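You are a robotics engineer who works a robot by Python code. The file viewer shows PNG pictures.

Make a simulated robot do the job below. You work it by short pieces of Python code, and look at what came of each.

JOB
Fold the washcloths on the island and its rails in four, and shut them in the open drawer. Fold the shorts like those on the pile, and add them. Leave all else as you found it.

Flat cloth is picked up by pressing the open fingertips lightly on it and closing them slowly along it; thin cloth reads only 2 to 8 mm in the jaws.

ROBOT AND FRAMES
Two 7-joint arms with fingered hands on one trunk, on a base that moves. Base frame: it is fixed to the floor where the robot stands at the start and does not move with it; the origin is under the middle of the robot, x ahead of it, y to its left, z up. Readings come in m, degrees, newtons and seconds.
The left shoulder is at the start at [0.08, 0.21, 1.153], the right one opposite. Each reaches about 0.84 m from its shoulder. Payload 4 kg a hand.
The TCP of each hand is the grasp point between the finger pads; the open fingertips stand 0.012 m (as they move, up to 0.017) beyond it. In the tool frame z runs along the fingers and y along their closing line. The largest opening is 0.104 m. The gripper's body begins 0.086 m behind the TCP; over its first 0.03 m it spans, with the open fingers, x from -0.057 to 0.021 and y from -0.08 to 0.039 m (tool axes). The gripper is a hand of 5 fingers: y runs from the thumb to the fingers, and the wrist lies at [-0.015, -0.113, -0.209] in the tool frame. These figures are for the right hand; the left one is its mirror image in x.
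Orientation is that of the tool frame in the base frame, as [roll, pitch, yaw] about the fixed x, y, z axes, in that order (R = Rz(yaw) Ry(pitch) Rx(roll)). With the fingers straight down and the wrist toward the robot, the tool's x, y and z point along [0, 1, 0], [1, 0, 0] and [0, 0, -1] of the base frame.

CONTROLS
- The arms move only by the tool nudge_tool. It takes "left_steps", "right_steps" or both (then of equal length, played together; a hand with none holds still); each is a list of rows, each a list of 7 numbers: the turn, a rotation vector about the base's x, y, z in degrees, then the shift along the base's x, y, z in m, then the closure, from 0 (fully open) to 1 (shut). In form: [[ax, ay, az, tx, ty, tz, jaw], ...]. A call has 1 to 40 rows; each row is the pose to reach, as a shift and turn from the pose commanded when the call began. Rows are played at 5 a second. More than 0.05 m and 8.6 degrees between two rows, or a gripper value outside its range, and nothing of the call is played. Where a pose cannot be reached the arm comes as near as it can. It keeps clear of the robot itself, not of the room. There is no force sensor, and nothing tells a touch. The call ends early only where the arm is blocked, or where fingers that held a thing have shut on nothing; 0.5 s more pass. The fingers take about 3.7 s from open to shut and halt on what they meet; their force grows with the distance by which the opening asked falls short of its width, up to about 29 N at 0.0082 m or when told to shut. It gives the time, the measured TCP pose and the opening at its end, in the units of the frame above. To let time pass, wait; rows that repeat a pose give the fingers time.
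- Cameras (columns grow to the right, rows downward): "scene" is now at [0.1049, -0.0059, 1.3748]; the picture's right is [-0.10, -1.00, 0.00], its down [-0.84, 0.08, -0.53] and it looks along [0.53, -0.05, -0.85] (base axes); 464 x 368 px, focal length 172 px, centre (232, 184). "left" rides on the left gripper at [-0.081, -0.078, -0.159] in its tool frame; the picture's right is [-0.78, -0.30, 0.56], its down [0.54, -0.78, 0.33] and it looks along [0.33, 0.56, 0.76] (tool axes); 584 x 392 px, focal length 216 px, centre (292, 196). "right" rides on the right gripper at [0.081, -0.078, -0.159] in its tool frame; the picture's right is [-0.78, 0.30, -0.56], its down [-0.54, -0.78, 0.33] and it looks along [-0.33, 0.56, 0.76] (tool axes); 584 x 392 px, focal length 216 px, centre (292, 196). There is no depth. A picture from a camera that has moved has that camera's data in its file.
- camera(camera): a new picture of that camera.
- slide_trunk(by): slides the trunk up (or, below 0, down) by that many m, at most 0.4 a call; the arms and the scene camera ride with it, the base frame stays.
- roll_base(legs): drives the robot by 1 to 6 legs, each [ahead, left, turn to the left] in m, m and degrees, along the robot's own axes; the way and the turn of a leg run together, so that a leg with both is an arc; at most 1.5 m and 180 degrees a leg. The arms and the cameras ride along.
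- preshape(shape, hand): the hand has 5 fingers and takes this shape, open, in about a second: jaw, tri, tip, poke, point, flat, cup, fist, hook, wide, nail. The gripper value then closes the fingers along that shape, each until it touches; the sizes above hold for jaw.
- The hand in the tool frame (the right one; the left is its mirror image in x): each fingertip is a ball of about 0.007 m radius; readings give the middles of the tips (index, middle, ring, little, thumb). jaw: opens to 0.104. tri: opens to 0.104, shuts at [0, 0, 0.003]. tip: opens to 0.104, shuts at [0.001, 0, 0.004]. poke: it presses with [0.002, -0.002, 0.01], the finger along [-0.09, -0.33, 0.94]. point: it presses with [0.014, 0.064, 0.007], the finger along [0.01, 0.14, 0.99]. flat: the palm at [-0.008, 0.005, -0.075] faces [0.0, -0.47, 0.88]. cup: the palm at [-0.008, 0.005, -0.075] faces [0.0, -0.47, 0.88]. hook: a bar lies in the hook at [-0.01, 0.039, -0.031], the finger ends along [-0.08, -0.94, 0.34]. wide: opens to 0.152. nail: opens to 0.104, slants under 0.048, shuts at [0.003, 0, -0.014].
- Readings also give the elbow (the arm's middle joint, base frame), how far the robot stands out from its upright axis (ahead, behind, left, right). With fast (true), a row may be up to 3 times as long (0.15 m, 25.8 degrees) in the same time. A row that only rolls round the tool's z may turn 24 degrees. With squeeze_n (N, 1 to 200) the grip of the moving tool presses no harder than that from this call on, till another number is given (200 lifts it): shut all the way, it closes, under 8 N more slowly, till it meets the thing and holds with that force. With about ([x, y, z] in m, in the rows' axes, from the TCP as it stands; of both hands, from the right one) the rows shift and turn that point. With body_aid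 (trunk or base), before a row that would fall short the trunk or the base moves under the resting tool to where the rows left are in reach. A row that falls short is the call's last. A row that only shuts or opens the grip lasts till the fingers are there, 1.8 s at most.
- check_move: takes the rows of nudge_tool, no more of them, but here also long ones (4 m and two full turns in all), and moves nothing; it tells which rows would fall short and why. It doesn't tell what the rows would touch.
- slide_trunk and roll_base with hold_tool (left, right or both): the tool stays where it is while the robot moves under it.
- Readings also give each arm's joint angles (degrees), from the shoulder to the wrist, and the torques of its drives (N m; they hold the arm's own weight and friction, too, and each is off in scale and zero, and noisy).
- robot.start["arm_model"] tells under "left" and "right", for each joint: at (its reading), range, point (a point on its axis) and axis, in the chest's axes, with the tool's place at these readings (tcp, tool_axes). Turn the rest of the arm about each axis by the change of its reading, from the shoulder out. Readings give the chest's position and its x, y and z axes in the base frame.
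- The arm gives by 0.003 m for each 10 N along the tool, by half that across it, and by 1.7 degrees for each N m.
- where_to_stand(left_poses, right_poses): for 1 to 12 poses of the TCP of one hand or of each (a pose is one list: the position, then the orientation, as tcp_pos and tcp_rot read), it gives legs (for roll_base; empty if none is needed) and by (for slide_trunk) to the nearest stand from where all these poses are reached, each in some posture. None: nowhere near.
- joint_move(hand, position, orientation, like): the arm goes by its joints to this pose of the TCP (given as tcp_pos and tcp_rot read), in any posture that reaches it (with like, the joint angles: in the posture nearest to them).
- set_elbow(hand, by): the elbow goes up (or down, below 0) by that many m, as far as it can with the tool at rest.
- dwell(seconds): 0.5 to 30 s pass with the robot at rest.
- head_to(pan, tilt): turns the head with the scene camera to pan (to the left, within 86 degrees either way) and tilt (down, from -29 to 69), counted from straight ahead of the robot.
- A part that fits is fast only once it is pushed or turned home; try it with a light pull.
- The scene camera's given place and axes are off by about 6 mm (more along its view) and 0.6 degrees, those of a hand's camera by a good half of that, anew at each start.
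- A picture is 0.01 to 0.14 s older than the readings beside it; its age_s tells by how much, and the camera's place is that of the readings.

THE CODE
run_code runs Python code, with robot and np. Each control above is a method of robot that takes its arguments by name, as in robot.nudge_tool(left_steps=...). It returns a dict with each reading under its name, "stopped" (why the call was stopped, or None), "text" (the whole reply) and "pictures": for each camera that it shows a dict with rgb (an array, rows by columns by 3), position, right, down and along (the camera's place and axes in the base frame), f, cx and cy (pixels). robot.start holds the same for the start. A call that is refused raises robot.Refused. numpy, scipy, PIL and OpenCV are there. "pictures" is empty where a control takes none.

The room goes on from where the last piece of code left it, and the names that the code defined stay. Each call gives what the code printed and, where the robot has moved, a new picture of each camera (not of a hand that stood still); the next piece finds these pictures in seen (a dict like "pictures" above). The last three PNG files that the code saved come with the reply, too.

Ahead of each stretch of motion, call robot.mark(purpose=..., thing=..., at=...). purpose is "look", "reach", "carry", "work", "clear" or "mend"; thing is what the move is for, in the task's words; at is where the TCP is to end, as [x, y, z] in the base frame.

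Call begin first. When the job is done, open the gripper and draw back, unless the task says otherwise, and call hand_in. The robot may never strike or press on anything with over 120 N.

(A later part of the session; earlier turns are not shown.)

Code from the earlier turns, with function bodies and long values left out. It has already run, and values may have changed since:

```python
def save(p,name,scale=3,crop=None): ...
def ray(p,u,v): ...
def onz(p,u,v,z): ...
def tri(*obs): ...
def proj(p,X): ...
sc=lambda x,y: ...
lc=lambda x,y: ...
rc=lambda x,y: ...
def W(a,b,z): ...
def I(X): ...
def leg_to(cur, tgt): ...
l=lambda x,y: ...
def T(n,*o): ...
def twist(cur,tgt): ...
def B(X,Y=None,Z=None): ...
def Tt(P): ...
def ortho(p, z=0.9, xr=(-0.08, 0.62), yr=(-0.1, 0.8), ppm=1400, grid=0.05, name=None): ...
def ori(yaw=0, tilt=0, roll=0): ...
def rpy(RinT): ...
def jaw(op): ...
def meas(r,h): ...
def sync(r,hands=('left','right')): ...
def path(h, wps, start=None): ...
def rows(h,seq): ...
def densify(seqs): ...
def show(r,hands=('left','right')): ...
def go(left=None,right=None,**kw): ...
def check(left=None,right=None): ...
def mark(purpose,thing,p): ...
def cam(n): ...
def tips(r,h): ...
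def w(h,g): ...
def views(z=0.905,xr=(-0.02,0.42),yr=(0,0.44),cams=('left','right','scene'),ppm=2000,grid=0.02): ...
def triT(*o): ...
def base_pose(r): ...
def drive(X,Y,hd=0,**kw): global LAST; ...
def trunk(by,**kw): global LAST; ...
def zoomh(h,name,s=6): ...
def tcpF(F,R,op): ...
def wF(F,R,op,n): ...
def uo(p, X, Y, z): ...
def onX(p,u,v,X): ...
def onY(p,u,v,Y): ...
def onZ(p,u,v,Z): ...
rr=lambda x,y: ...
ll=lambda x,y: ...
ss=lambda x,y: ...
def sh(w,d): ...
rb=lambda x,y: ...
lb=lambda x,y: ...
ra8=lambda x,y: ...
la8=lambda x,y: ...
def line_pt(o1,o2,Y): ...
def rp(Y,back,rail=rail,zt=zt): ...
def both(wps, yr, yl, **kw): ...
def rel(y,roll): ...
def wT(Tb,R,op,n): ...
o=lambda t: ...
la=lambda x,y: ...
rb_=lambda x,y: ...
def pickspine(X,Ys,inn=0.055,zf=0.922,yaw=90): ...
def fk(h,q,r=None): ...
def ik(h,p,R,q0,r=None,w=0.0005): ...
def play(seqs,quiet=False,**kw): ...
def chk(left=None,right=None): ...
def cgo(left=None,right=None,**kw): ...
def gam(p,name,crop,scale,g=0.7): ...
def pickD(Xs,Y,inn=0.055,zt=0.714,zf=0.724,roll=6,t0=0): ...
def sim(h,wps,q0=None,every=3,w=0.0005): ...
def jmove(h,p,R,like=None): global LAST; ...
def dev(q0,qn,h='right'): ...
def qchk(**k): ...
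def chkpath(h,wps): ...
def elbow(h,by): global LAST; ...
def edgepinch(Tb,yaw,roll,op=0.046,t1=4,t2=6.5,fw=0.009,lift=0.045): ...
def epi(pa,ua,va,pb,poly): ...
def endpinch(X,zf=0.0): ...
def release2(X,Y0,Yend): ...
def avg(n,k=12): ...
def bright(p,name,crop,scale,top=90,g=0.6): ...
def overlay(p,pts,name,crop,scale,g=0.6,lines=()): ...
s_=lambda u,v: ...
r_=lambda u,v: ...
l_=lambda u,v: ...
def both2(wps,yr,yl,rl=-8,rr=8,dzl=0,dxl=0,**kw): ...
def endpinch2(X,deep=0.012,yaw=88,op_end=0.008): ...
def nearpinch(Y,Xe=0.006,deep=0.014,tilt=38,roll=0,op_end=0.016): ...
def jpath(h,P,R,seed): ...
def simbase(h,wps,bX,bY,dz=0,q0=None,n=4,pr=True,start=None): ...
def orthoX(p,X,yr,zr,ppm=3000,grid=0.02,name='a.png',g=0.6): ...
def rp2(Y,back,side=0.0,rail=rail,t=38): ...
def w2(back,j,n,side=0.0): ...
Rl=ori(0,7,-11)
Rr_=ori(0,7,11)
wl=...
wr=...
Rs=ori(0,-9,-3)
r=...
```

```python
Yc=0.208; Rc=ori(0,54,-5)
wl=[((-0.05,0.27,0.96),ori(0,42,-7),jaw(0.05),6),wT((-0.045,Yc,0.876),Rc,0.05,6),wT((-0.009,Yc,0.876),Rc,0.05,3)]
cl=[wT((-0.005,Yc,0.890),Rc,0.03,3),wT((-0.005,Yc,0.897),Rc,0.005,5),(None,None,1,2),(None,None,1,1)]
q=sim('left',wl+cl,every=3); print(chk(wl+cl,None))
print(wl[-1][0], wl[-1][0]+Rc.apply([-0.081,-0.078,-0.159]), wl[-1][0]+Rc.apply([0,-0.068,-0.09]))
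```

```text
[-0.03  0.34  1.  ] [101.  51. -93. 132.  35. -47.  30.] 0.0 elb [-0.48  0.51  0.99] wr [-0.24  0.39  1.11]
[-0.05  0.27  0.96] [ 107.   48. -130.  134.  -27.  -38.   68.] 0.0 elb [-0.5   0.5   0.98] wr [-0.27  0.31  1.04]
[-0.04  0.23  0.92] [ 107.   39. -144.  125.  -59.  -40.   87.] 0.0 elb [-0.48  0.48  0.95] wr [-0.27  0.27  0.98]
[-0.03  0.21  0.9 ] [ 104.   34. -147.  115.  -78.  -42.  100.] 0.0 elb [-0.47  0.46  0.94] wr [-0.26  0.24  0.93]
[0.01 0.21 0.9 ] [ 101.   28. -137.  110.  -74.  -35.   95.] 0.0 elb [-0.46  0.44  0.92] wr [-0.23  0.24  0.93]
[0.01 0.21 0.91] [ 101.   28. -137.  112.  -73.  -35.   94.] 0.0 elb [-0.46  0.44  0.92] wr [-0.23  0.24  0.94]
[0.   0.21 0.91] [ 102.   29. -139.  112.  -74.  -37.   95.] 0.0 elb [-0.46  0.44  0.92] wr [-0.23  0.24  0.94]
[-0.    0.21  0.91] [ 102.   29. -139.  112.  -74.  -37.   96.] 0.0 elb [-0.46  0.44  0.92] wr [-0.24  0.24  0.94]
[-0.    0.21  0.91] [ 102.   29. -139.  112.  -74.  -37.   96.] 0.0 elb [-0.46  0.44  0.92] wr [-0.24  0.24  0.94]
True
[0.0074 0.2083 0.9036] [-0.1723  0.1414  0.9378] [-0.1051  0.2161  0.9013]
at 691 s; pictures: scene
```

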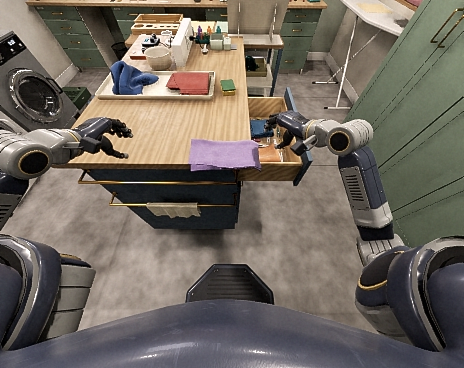

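```python
Rc=ori(0,48,-5)
wl=[((-0.04,0.27,0.97),ori(0,36,-7),jaw(0.05),6),wT((-0.045,Yc,0.878),Rc,0.05,6),wT((-0.010,Yc,0.877),Rc,0.05,3)]
cl=[wT((-0.007,Yc,0.890),Rc,0.03,3),wT((-0.007,Yc,0.8965),Rc,0.004,5),(None,None,1,2),(None,None,1,1)]
mark('mend','purple washcloth, lower corner',(0.0,Yc,0.905))
r=cgo(wl,None); L=avg('left',3); gam(L,'l0.png',(220,150,420,330),5,0.55)
r=go(left=cl,squeeze_n=12); show(r,('left',))
L=avg('left',3); Rr=avg('right',3); gam(L,'l.png',(220,150,420,330),5,0.55); gam(Rr,'r.png',(0,30,160,190),6,0.6)
```

```text
left T [0.0087 0.2084 0.9027] err mm [-0.5  0.2 -0.1] rot err [-0.2  0.  -0.2] open 0.0495 q [  92.   31. -130.  114.  -56.  -40.   84.] elbow [-0.43  0.45  0.93]
left T [-0.0036  0.2086  0.908 ] err mm [-0.4  0.3  2.8] rot err [-0.1 -0.4 -0.3] open 0.0088 q [  88.   36. -132.  116.  -58.  -46.   89.] elbow [-0.42  0.48  0.94]
left T [-0.0036  0.2086  0.908 ] err mm [-0.4  0.3  2.8] rot err [-0.1 -0.4 -0.3] open 0.0088 q [  88.   36. -132.  116.  -58.  -46.   89.] elbow [-0.42  0.48  0.94]
at 697 s; pictures: scene, left, l0.png, l.png, r.png
```

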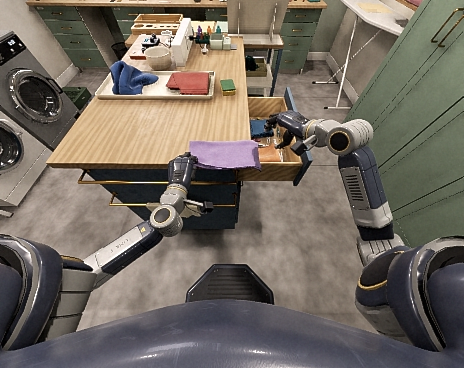

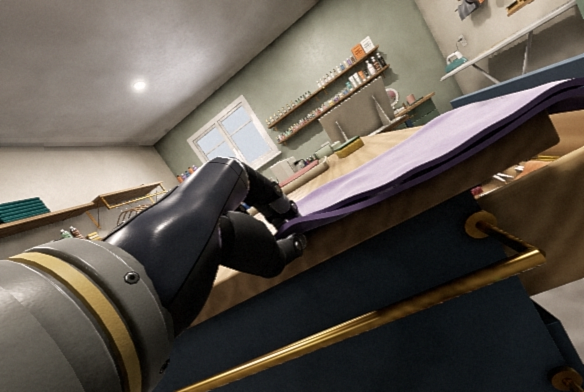

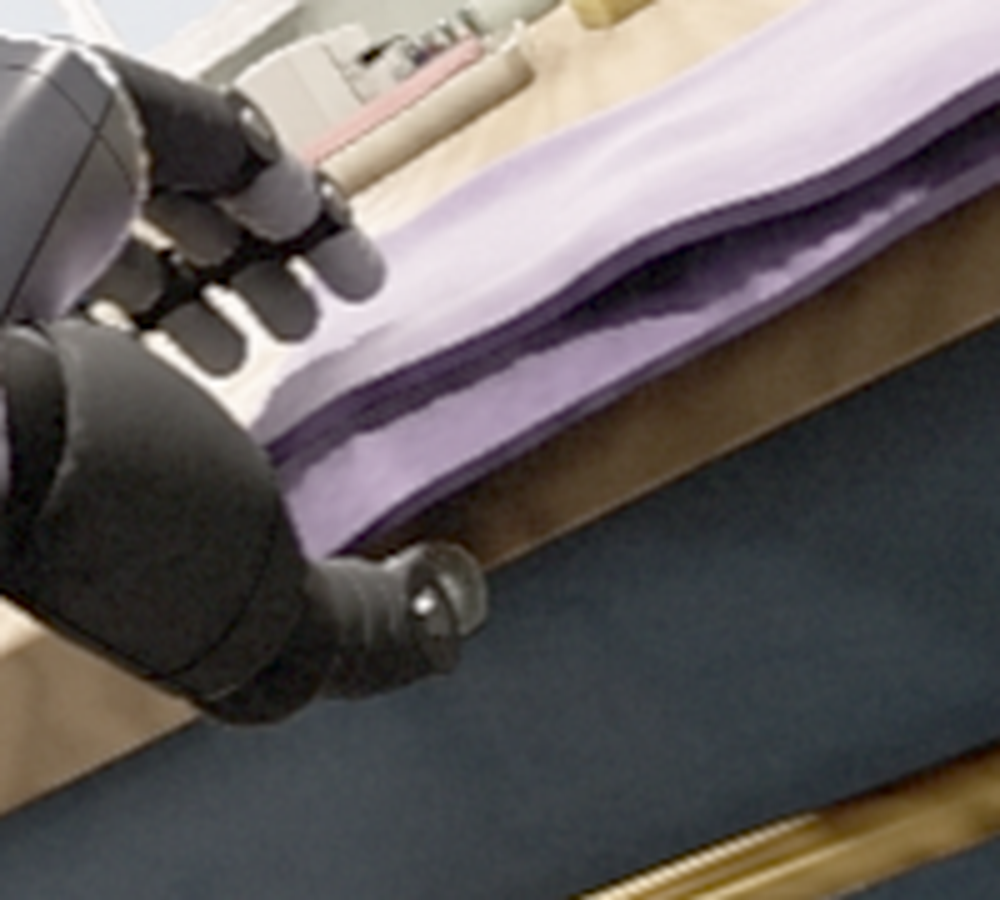

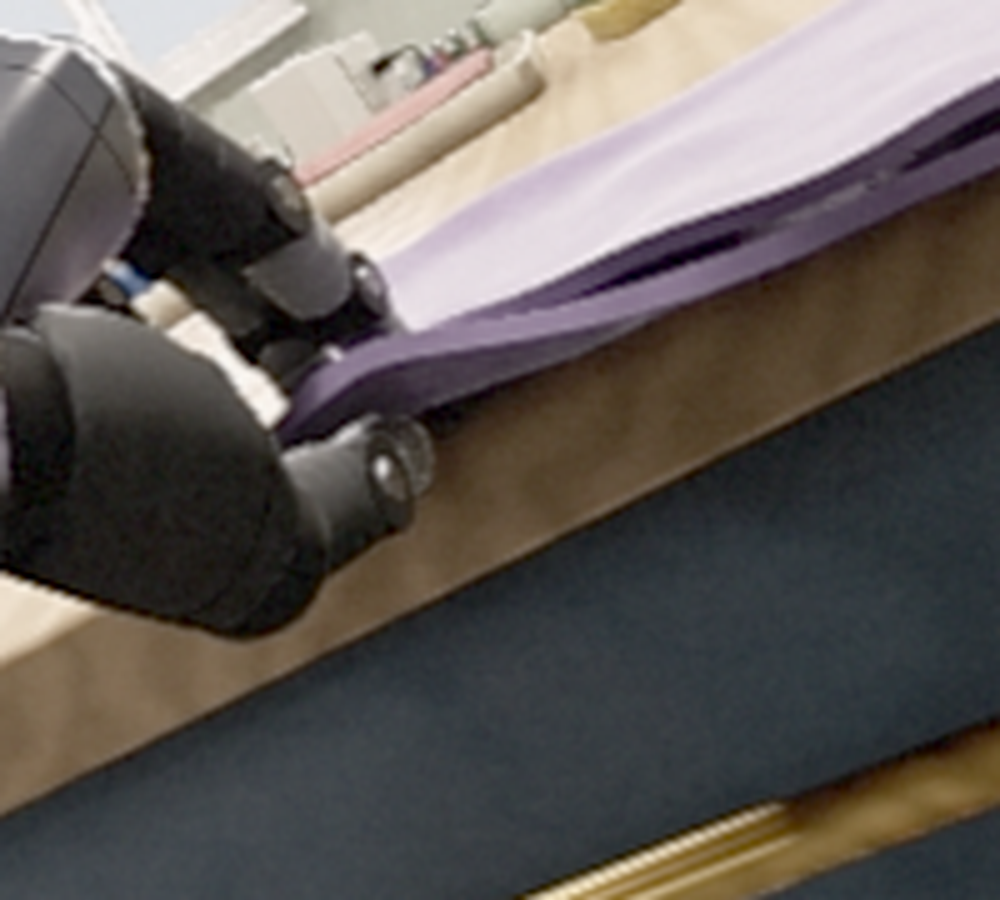

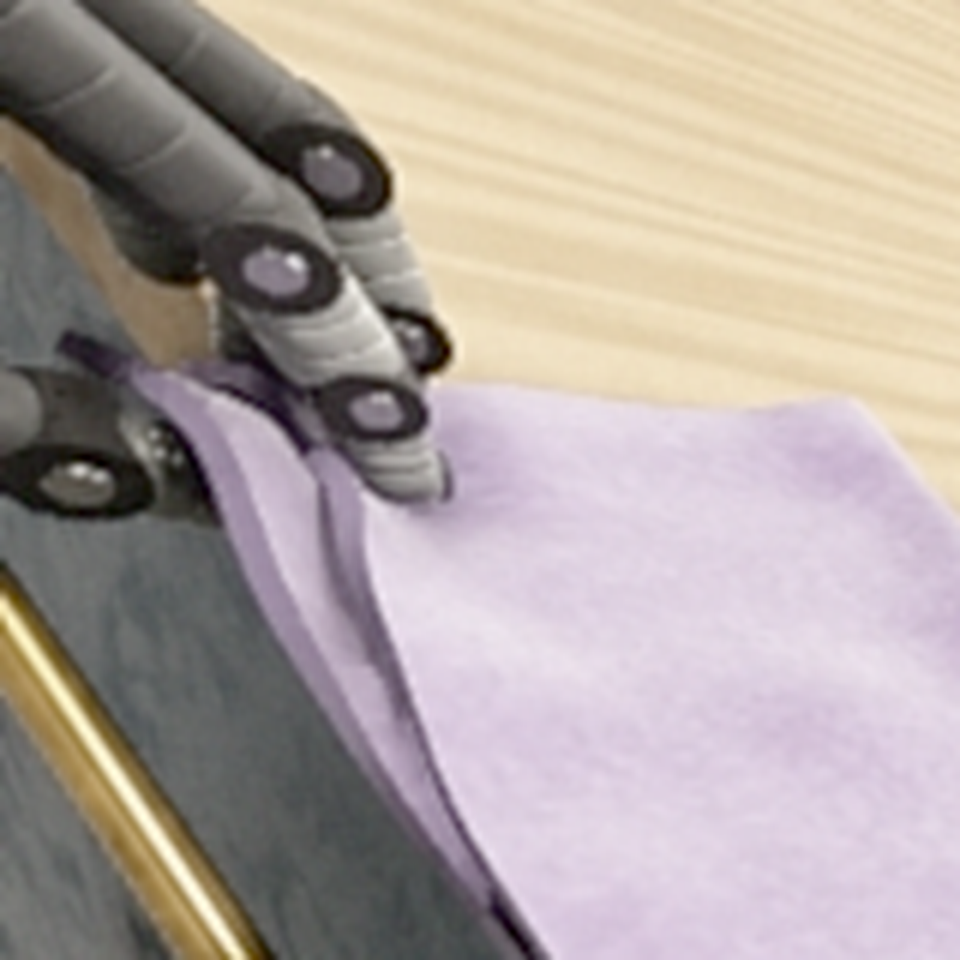

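```python
r=go(left=[((-0.008,Yc,0.922),Rc,1,3),((0.01,Yc-0.004,0.96),ori(0,42,-10),1,4)]); show(r,('left',))
L=avg('left',3); Rr=avg('right',3); gam(L,'l.png',(220,150,420,330),5,0.55); gam(Rr,'r.png',(0,0,200,190),5,0.6)
```

```text
left T [0.0098 0.2041 0.9603] err mm [-0.2  0.1  0.3] rot err [ 0.2 -0.1  0.1] open 0.0047 q [  76.   41. -112.  124.  -25.  -49.   70.] elbow [-0.38  0.49  0.95]
left T [0.0098 0.2041 0.9603] err mm [-0.2  0.1  0.3] rot err [ 0.2 -0.1  0.1] open 0.0047 q [  76.   41. -112.  124.  -25.  -49.   70.] elbow [-0.38  0.49  0.95]
at 699 s; pictures: scene, left, l.png, r.png
```

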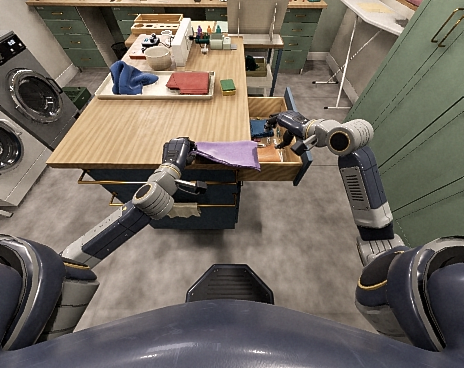

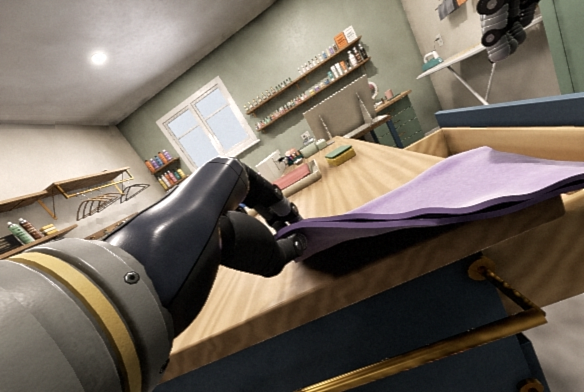

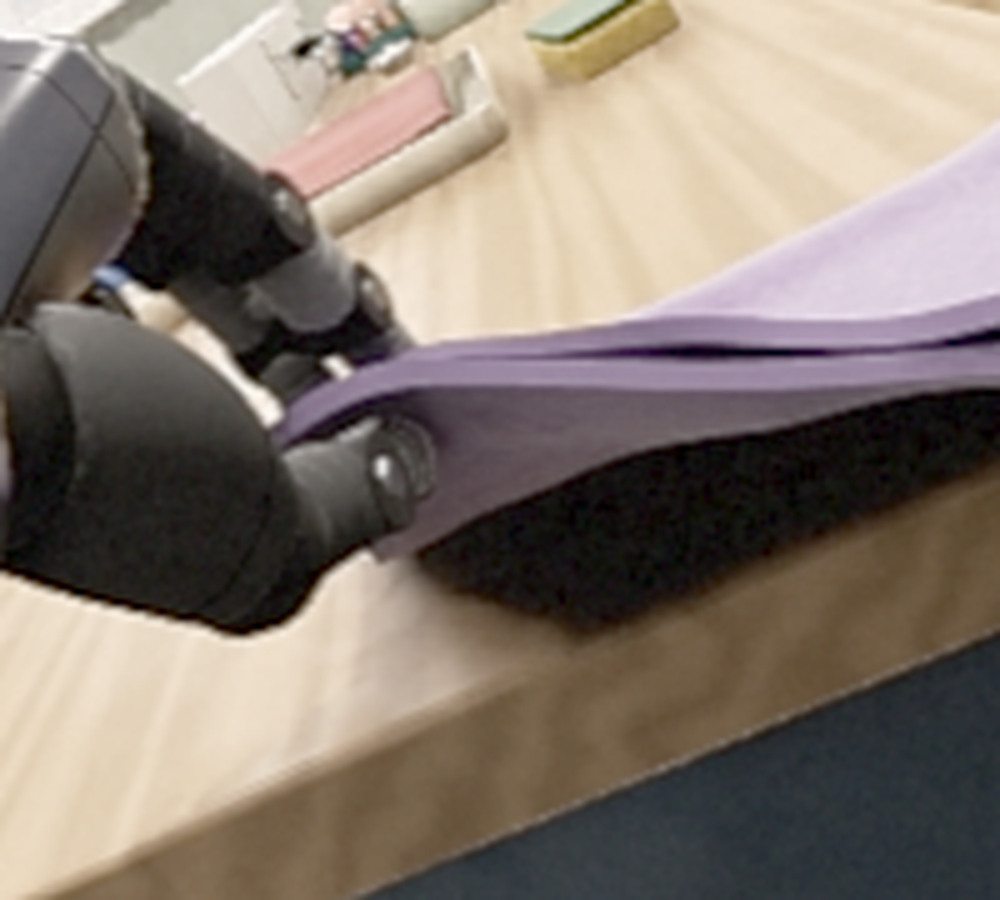

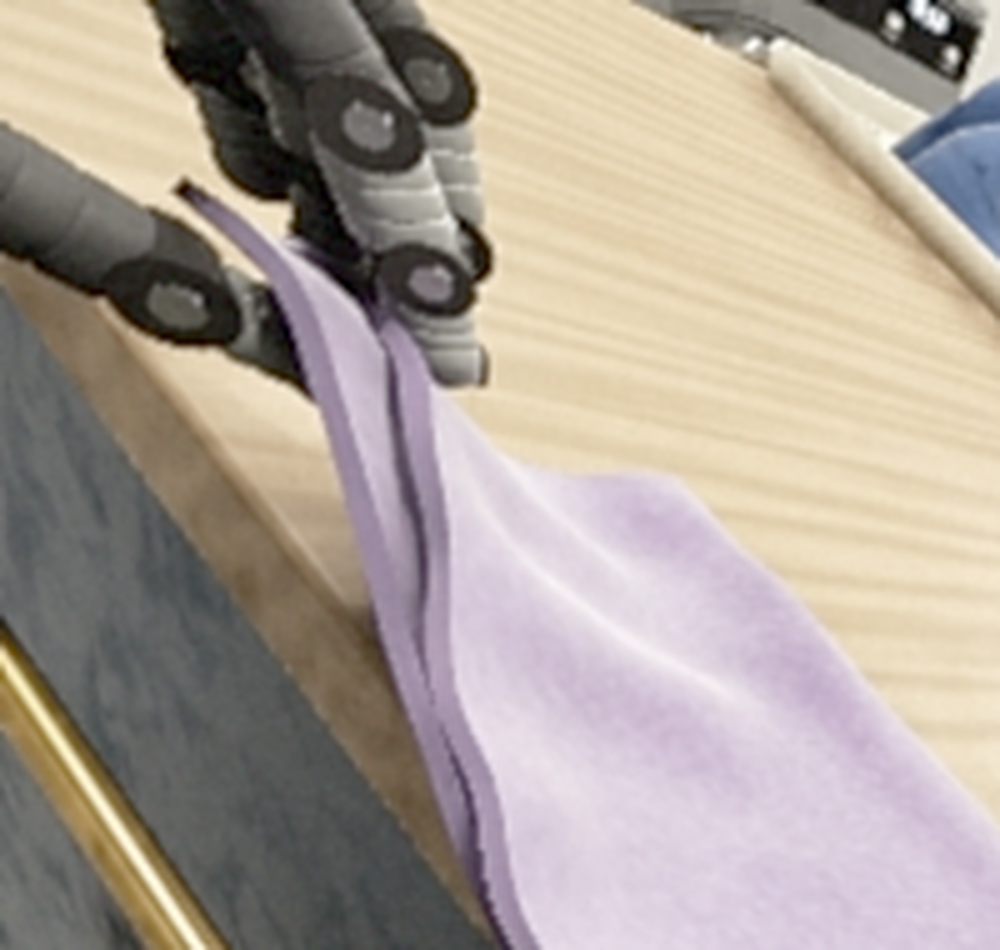

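```python
Rr=avg('right',8); L=avg('left',8); S=avg('scene',8)
gam(Rr,'r.png',(20,20,110,110),11,0.6); gam(S,'s.png',(165,130,275,180),10,0.6); gam(L,'l.png',(250,130,584,280),3.5,0.5)
print(tips(r,'left').round(4), Tt(Rr['position']))
for u,v in [(183,187),(290,245),(385,315),(310,335)]:
    print(onY(Rr,u/5,v/5,0.222).round(3),onY(Rr,u/5,v/5,0.20).round(3))
```

```text
[[0.0189 0.1974 0.9619]
 [0.0197 0.2146 0.9615]
 [0.0163 0.2313 0.9578]
 [0.0101 0.2469 0.9676]
 [0.0048 0.2024 0.9527]] [-0.1076 -0.0686  1.1055]
[-0.014  0.222  0.975] [-0.021  0.2    0.985]
[0.001 0.222 0.969] [-0.008  0.2    0.98 ]
[0.015 0.222 0.96 ] [0.006 0.2   0.971]
[0.004 0.222 0.952] [-0.004  0.2    0.964]
at 699 s; pictures: r.png, s.png, l.png
```

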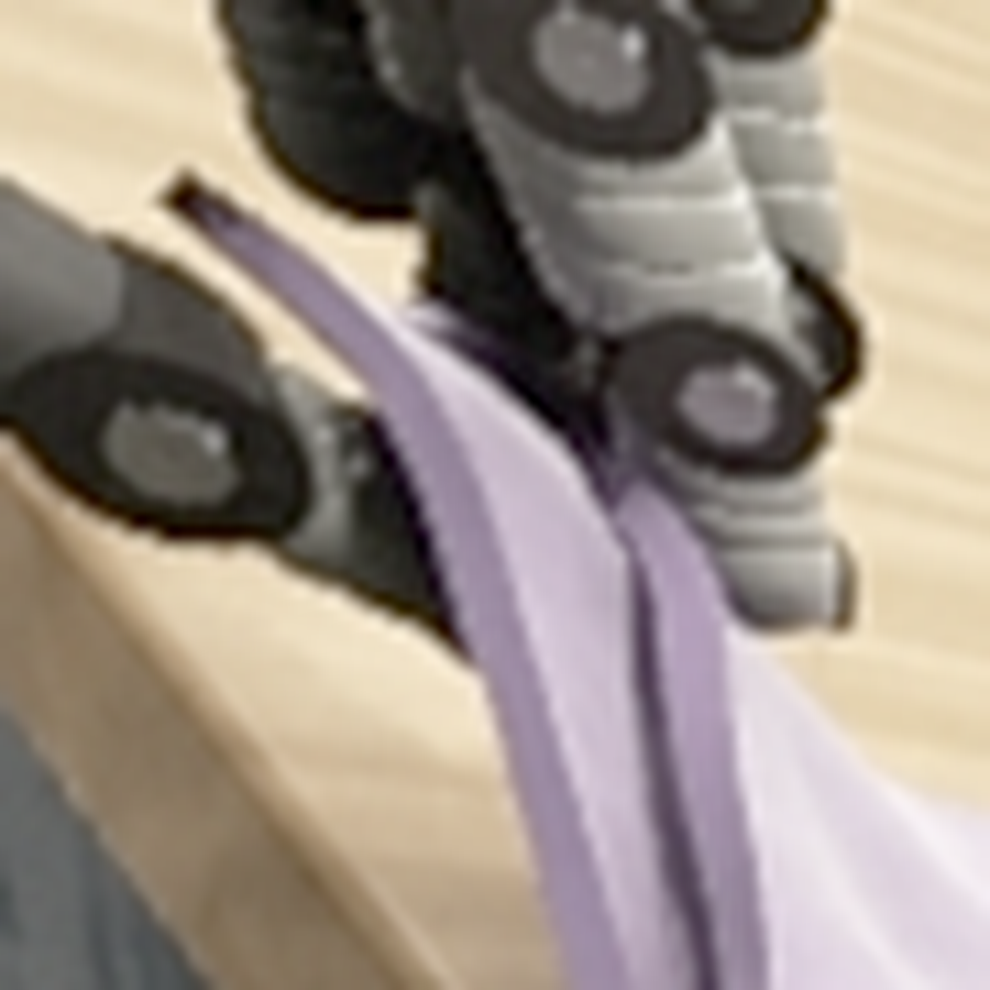

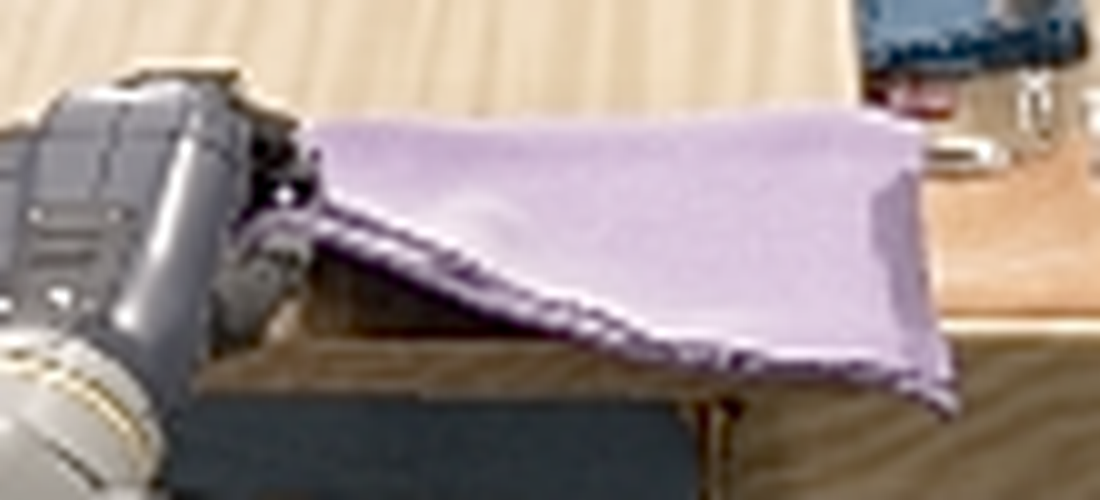

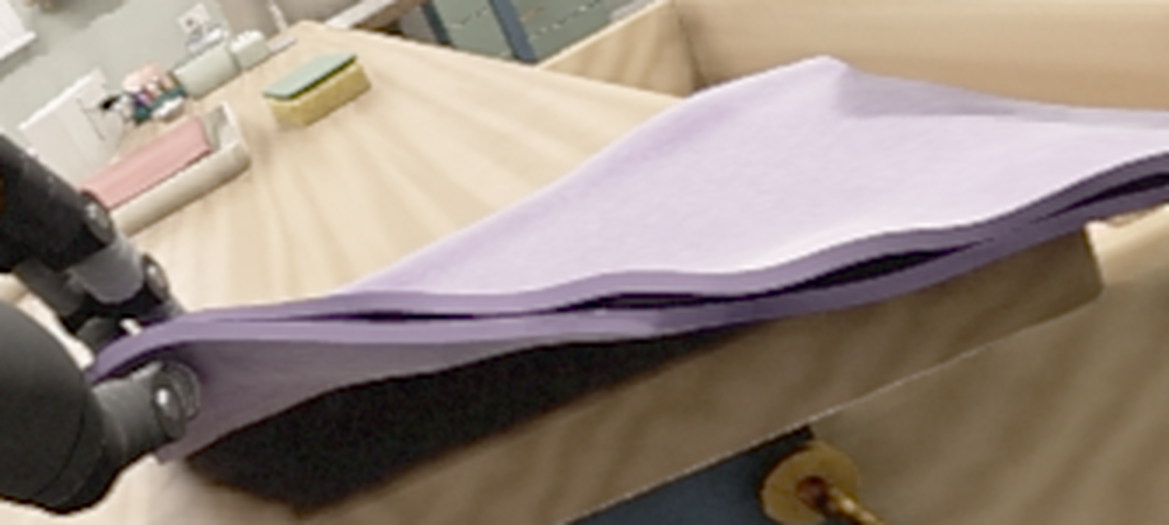

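```python
Rc2=ori(0,44,-5)
wl=[((0.001,Yc,0.93),Rc2,1,3),((-0.003,Yc+0.002,0.913),Rc2,1,3),((-0.003,Yc+0.002,0.912),Rc2,jaw(0.026),4),((-0.02,Yc+0.004,0.911),Rc2,jaw(0.044),3),((-0.05,Yc+0.02,0.94),ori(0,40,-6),jaw(0.05),3),((-0.02,0.39,1.02),ori(0,20,-10),jaw(0.05),7)]
mark('mend','purple washcloth, lay the corner back',(-0.003,Yc,0.913))
r=cgo(wl,None); show(r,('left',))
views(0.905,(-0.08,0.18),(-0.06,0.3),ppm=2800)
```

```text
left T [-0.0204  0.3901  1.0203] err mm [-0.4  0.1  0.3] rot err [-0.1 -0.1 -0.1] open 0.0495 q [ 94. 104. -99. 121.  63. -22.  51.] elbow [-0.46  0.58  1.25]
left T [-0.0204  0.3901  1.0203] err mm [-0.4  0.1  0.3] rot err [-0.1 -0.1 -0.1] open 0.0495 q [ 94. 104. -99. 121.  63. -22.  51.] elbow [-0.46  0.58  1.25]
at 705 s; pictures: scene, left, a.png, b.png, c.png
```

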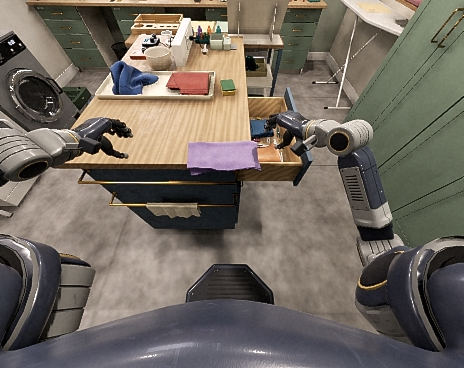

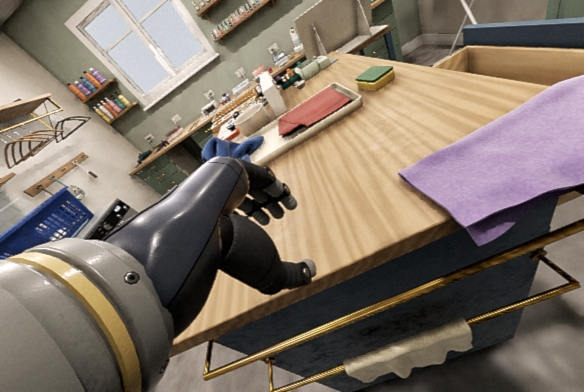

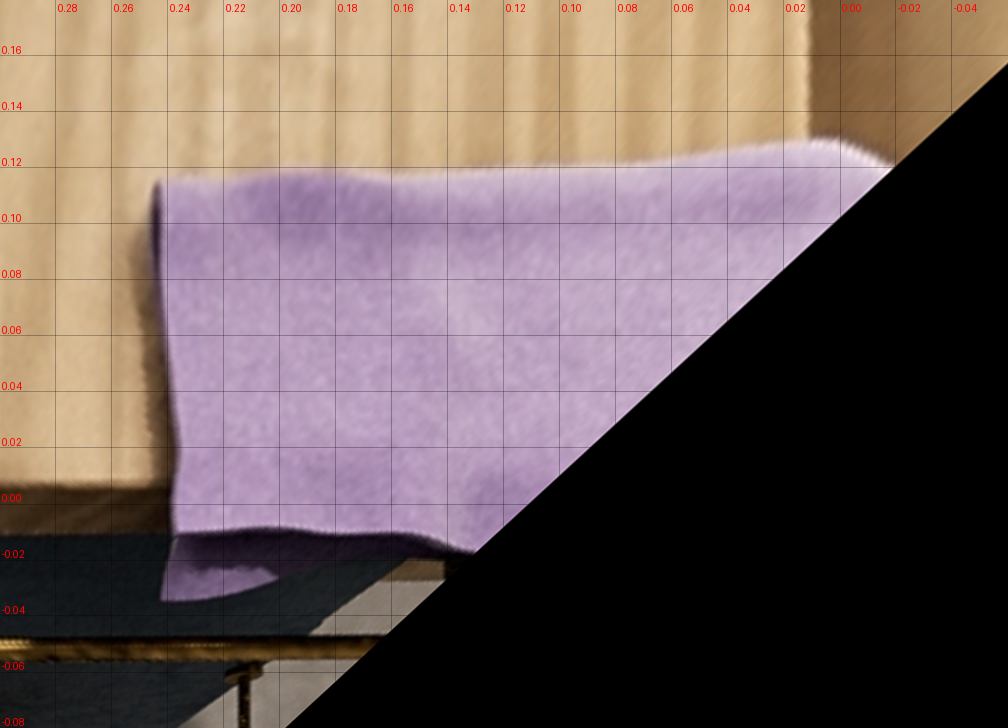

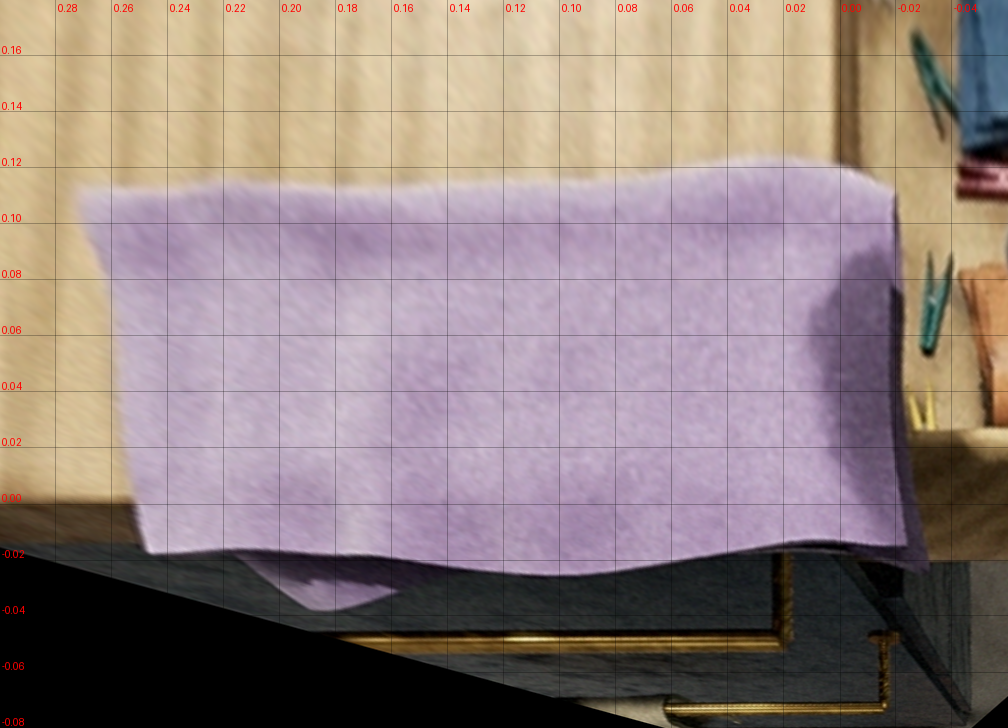

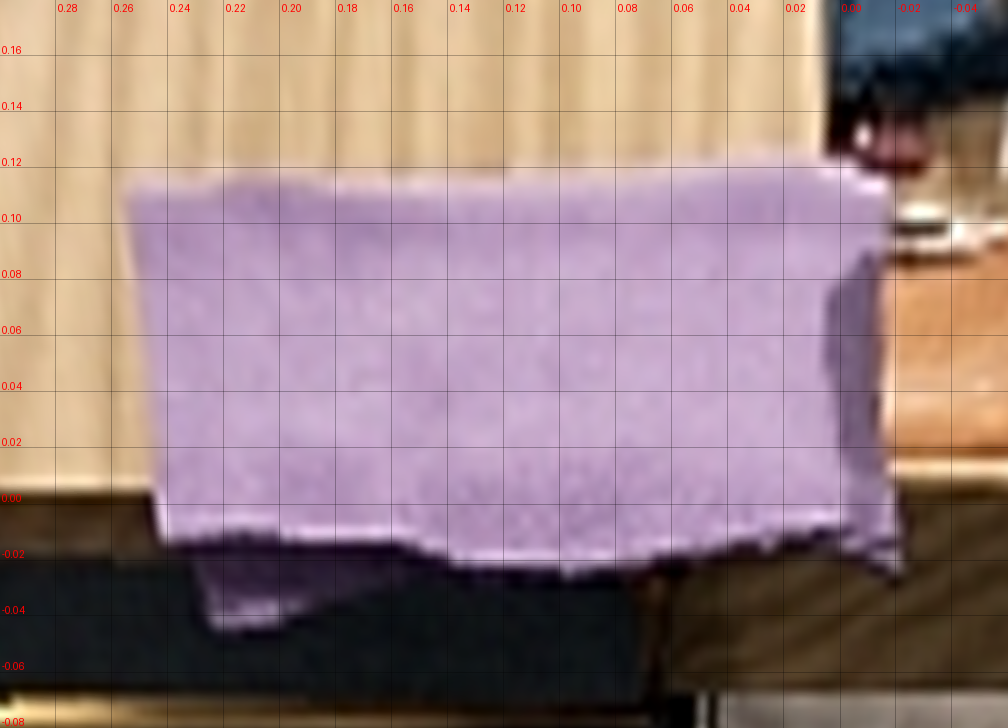

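```python
Yc=0.219; Rc=ori(0,36,-5)
wl=[((-0.04,0.28,0.97),ori(0,32,-7),jaw(0.045),5),wT((-0.048,Yc,0.896),Rc,0.04,6),wT((-0.010,Yc,0.8935),Rc,0.036,4)]
mark('mend','purple washcloth, upper corner',(0.0,Yc,0.908))
r=cgo(wl,None); show(r,('left',)); print(tips(r,'left').round(4))
L=avg('left',4); Rr=avg('right',4); gam(L,'l.png',(220,150,420,330),5,0.55); gam(Rr,'r.png',(0,30,160,190),6,0.6)
```

```text
left T [0.008  0.2192 0.9104] err mm [-0.5 -0.1 -0.2] rot err [-0.3  0.3  0. ] open 0.036 q [  78.   38. -115.  120.  -24.  -52.   67.] elbow [-0.39  0.48  0.95]
left T [0.008  0.2192 0.9104] err mm [-0.5 -0.1 -0.2] rot err [-0.3  0.3  0. ] open 0.036 q [  78.   38. -115.  120.  -24.  -52.   67.] elbow [-0.39  0.48  0.95]
[[ 0.0293  0.213   0.9219]
 [ 0.0307  0.2296  0.9212]
 [ 0.0313  0.2474  0.9226]
 [ 0.0265  0.2624  0.9337]
 [-0.0107  0.219   0.8944]]
at 709 s; pictures: scene, left, l.png, r.png
```

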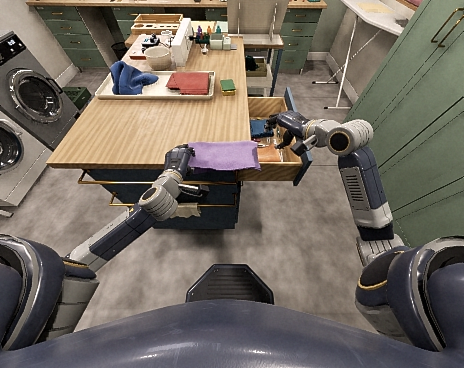

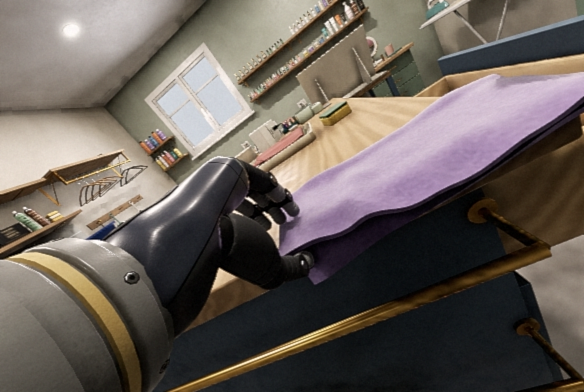

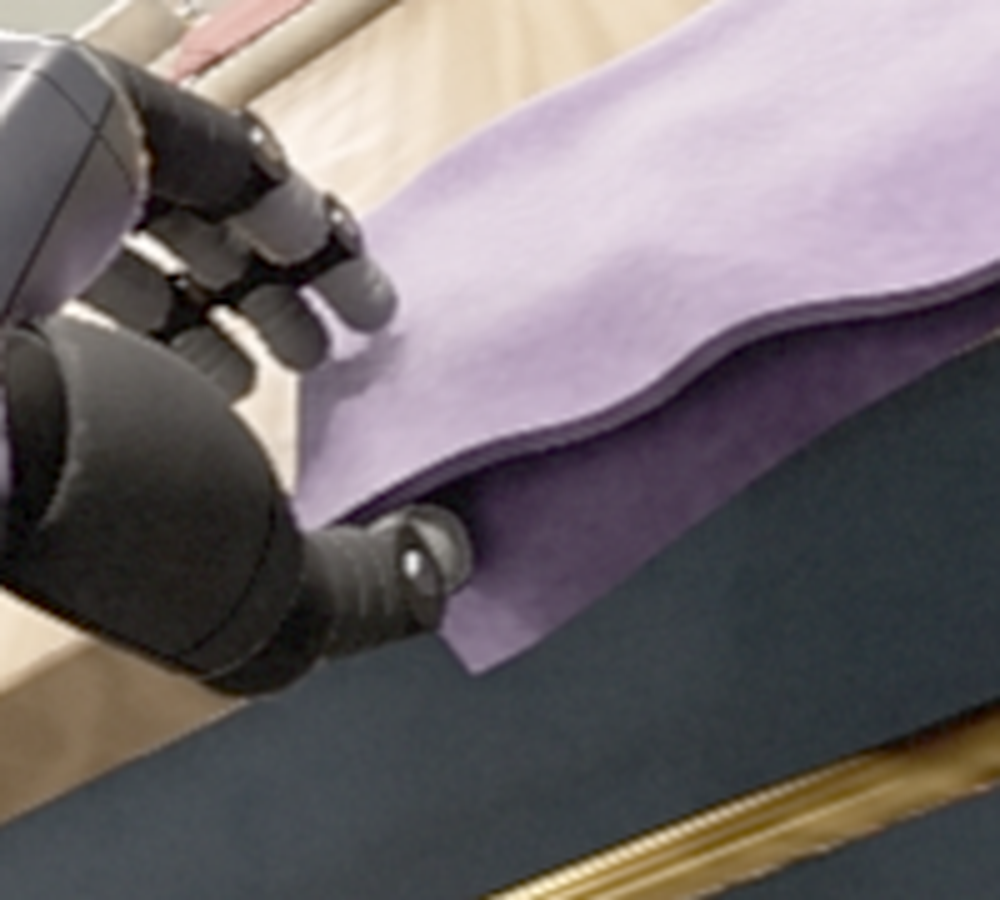

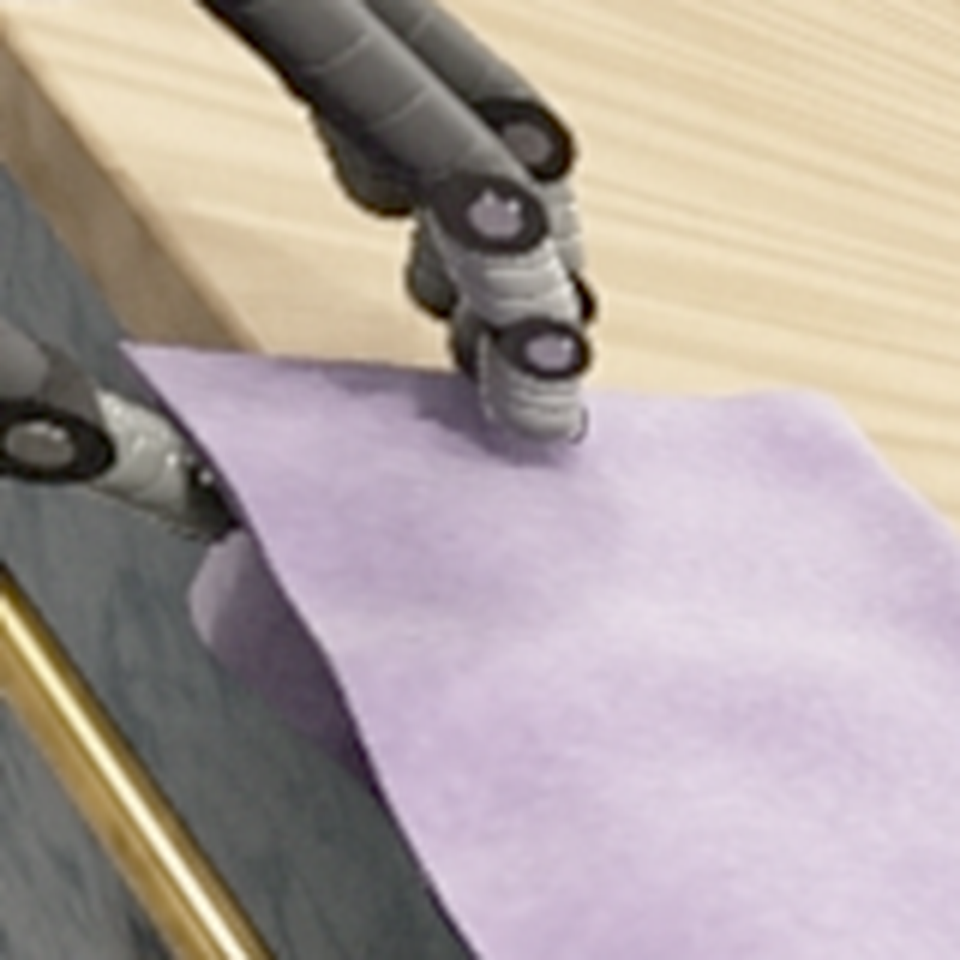

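```python
cl=[wT((-0.006,Yc,0.8945),Rc,0.02,4),wT((-0.006,Yc,0.899),Rc,0.011,3),wT((-0.006,Yc,0.904),Rc,0.003,3),(None,None,1,2),((0.0,Yc,0.92),Rc,1,2),((0.015,Yc-0.002,0.945),ori(0,34,-7),1,3)]
r=go(left=cl,squeeze_n=12); show(r,('left',))
L=avg('left',4); Rr=avg('right',4); gam(L,'l.png',(220,150,450,340),4.5,0.55); gam(Rr,'r.png',(0,0,200,220),5,0.6)
```

```text
left T [0.0147 0.2171 0.9451] err mm [-0.3  0.1  0.1] rot err [ 0.1 -0.2 -0.1] open 0.0135 q [  71.   42. -104.  123.  -12.  -56.   61.] elbow [-0.36  0.49  0.96]
left T [0.0147 0.2171 0.9451] err mm [-0.3  0.1  0.1] rot err [ 0.1 -0.2 -0.1] open 0.0135 q [  71.   42. -104.  123.  -12.  -56.   61.] elbow [-0.36  0.49  0.96]
at 713 s; pictures: scene, left, l.png, r.png
```

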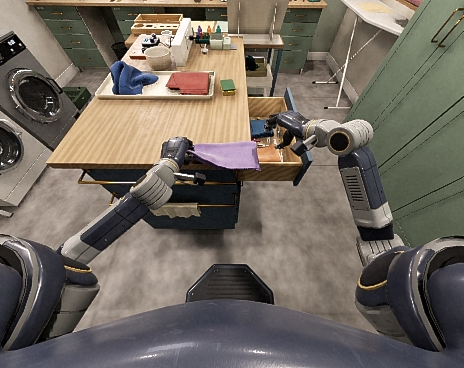

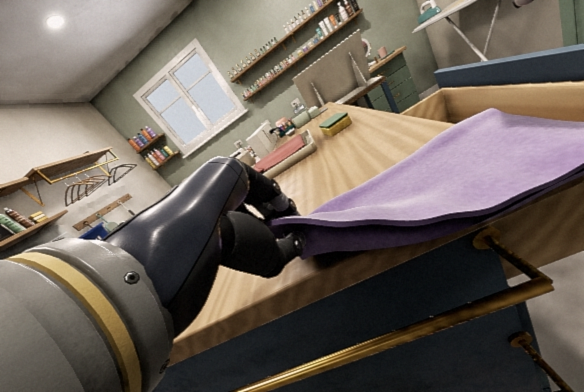

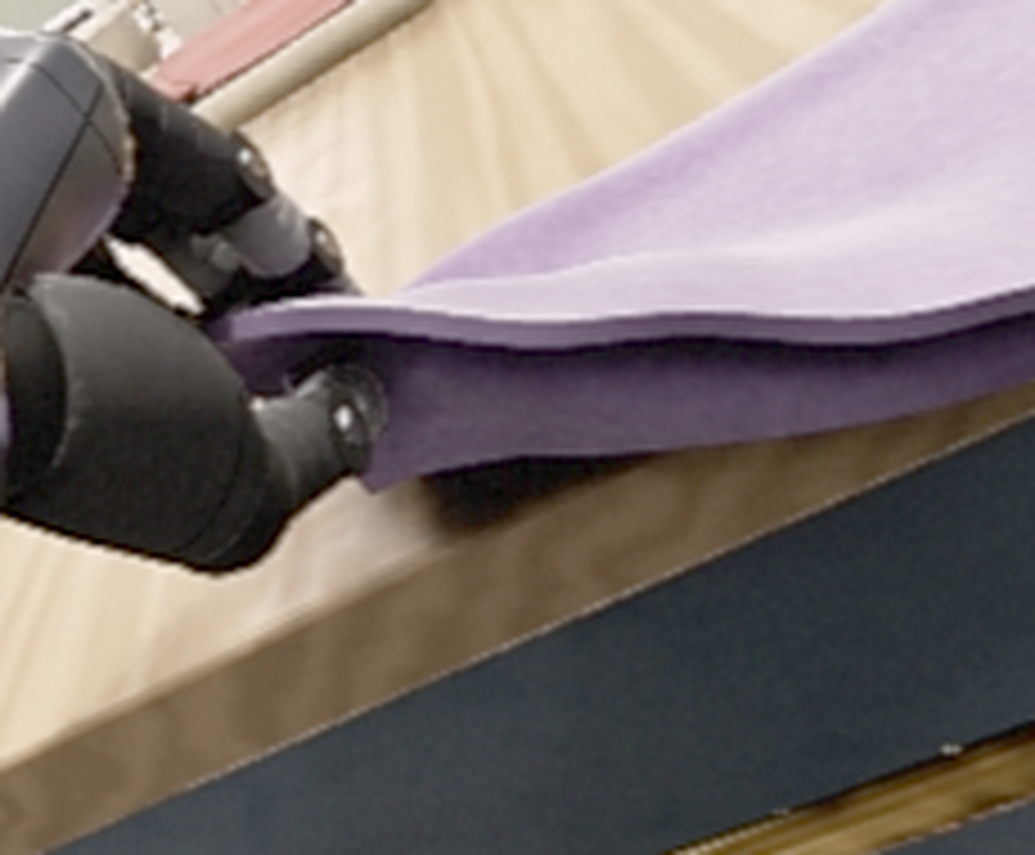

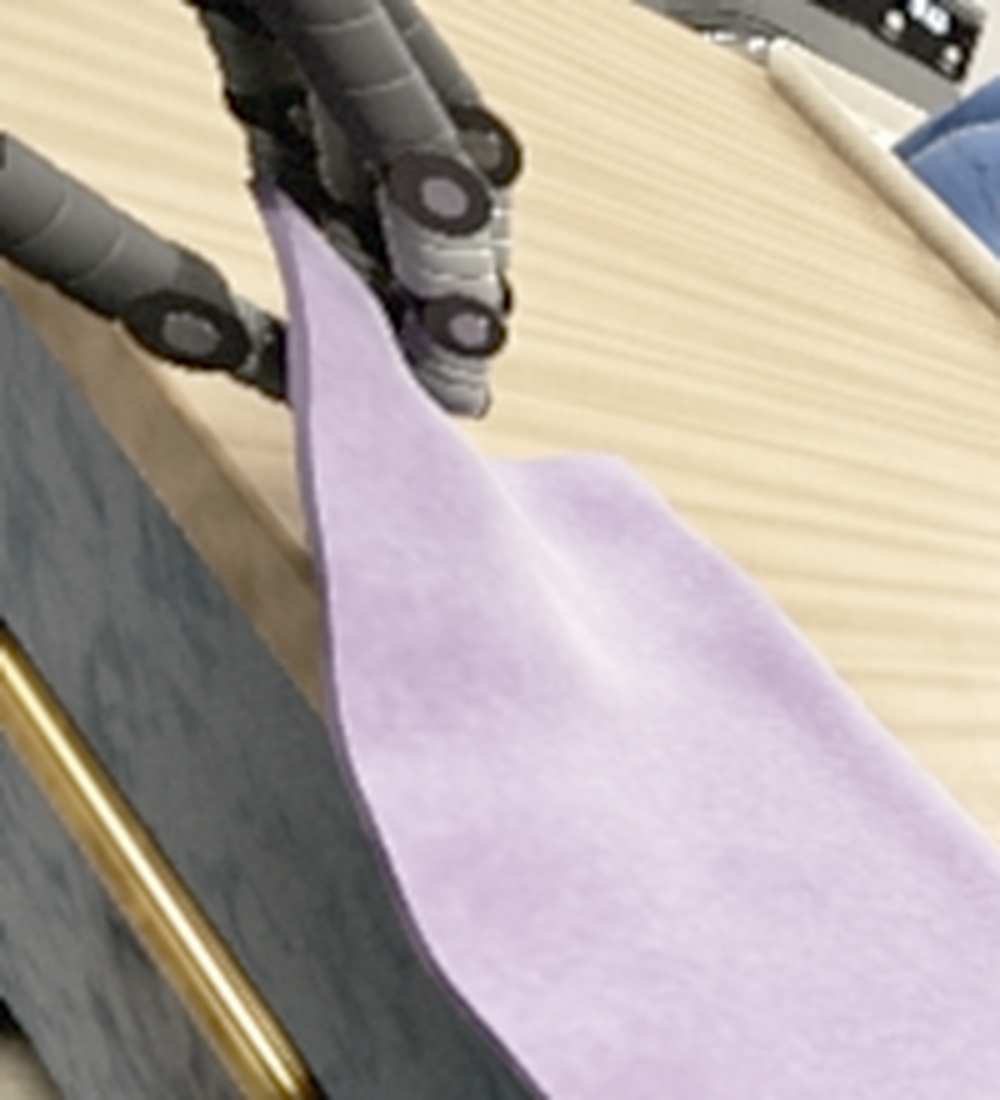

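```python
Rc=ori(0,48,-7)
r=go(left=[((0.02,Yc-0.002,0.942),Rc,1,3),((0.022,Yc-0.002,0.944),Rc,jaw(0.021),3),(None,None,jaw(0.021),3)]); show(r,('left',))
L=avg('left',4); Rr=avg('right',4); gam(L,'l.png',(220,150,450,340),4.5,0.55); gam(Rr,'r.png',(0,0,200,220),5,0.6)
```

```text
left T [0.0218 0.2171 0.944 ] err mm [-0.2  0.1  0. ] rot err [-0.   0.   0.1] open 0.022 q [  86.   33. -119.  119.  -41.  -40.   73.] elbow [-0.42  0.46  0.93]
left T [0.0218 0.2171 0.944 ] err mm [-0.2  0.1  0. ] rot err [-0.   0.   0.1] open 0.022 q [  86.   33. -119.  119.  -41.  -40.   73.] elbow [-0.42  0.46  0.93]
at 715 s; pictures: scene, left, l.png, r.png
```

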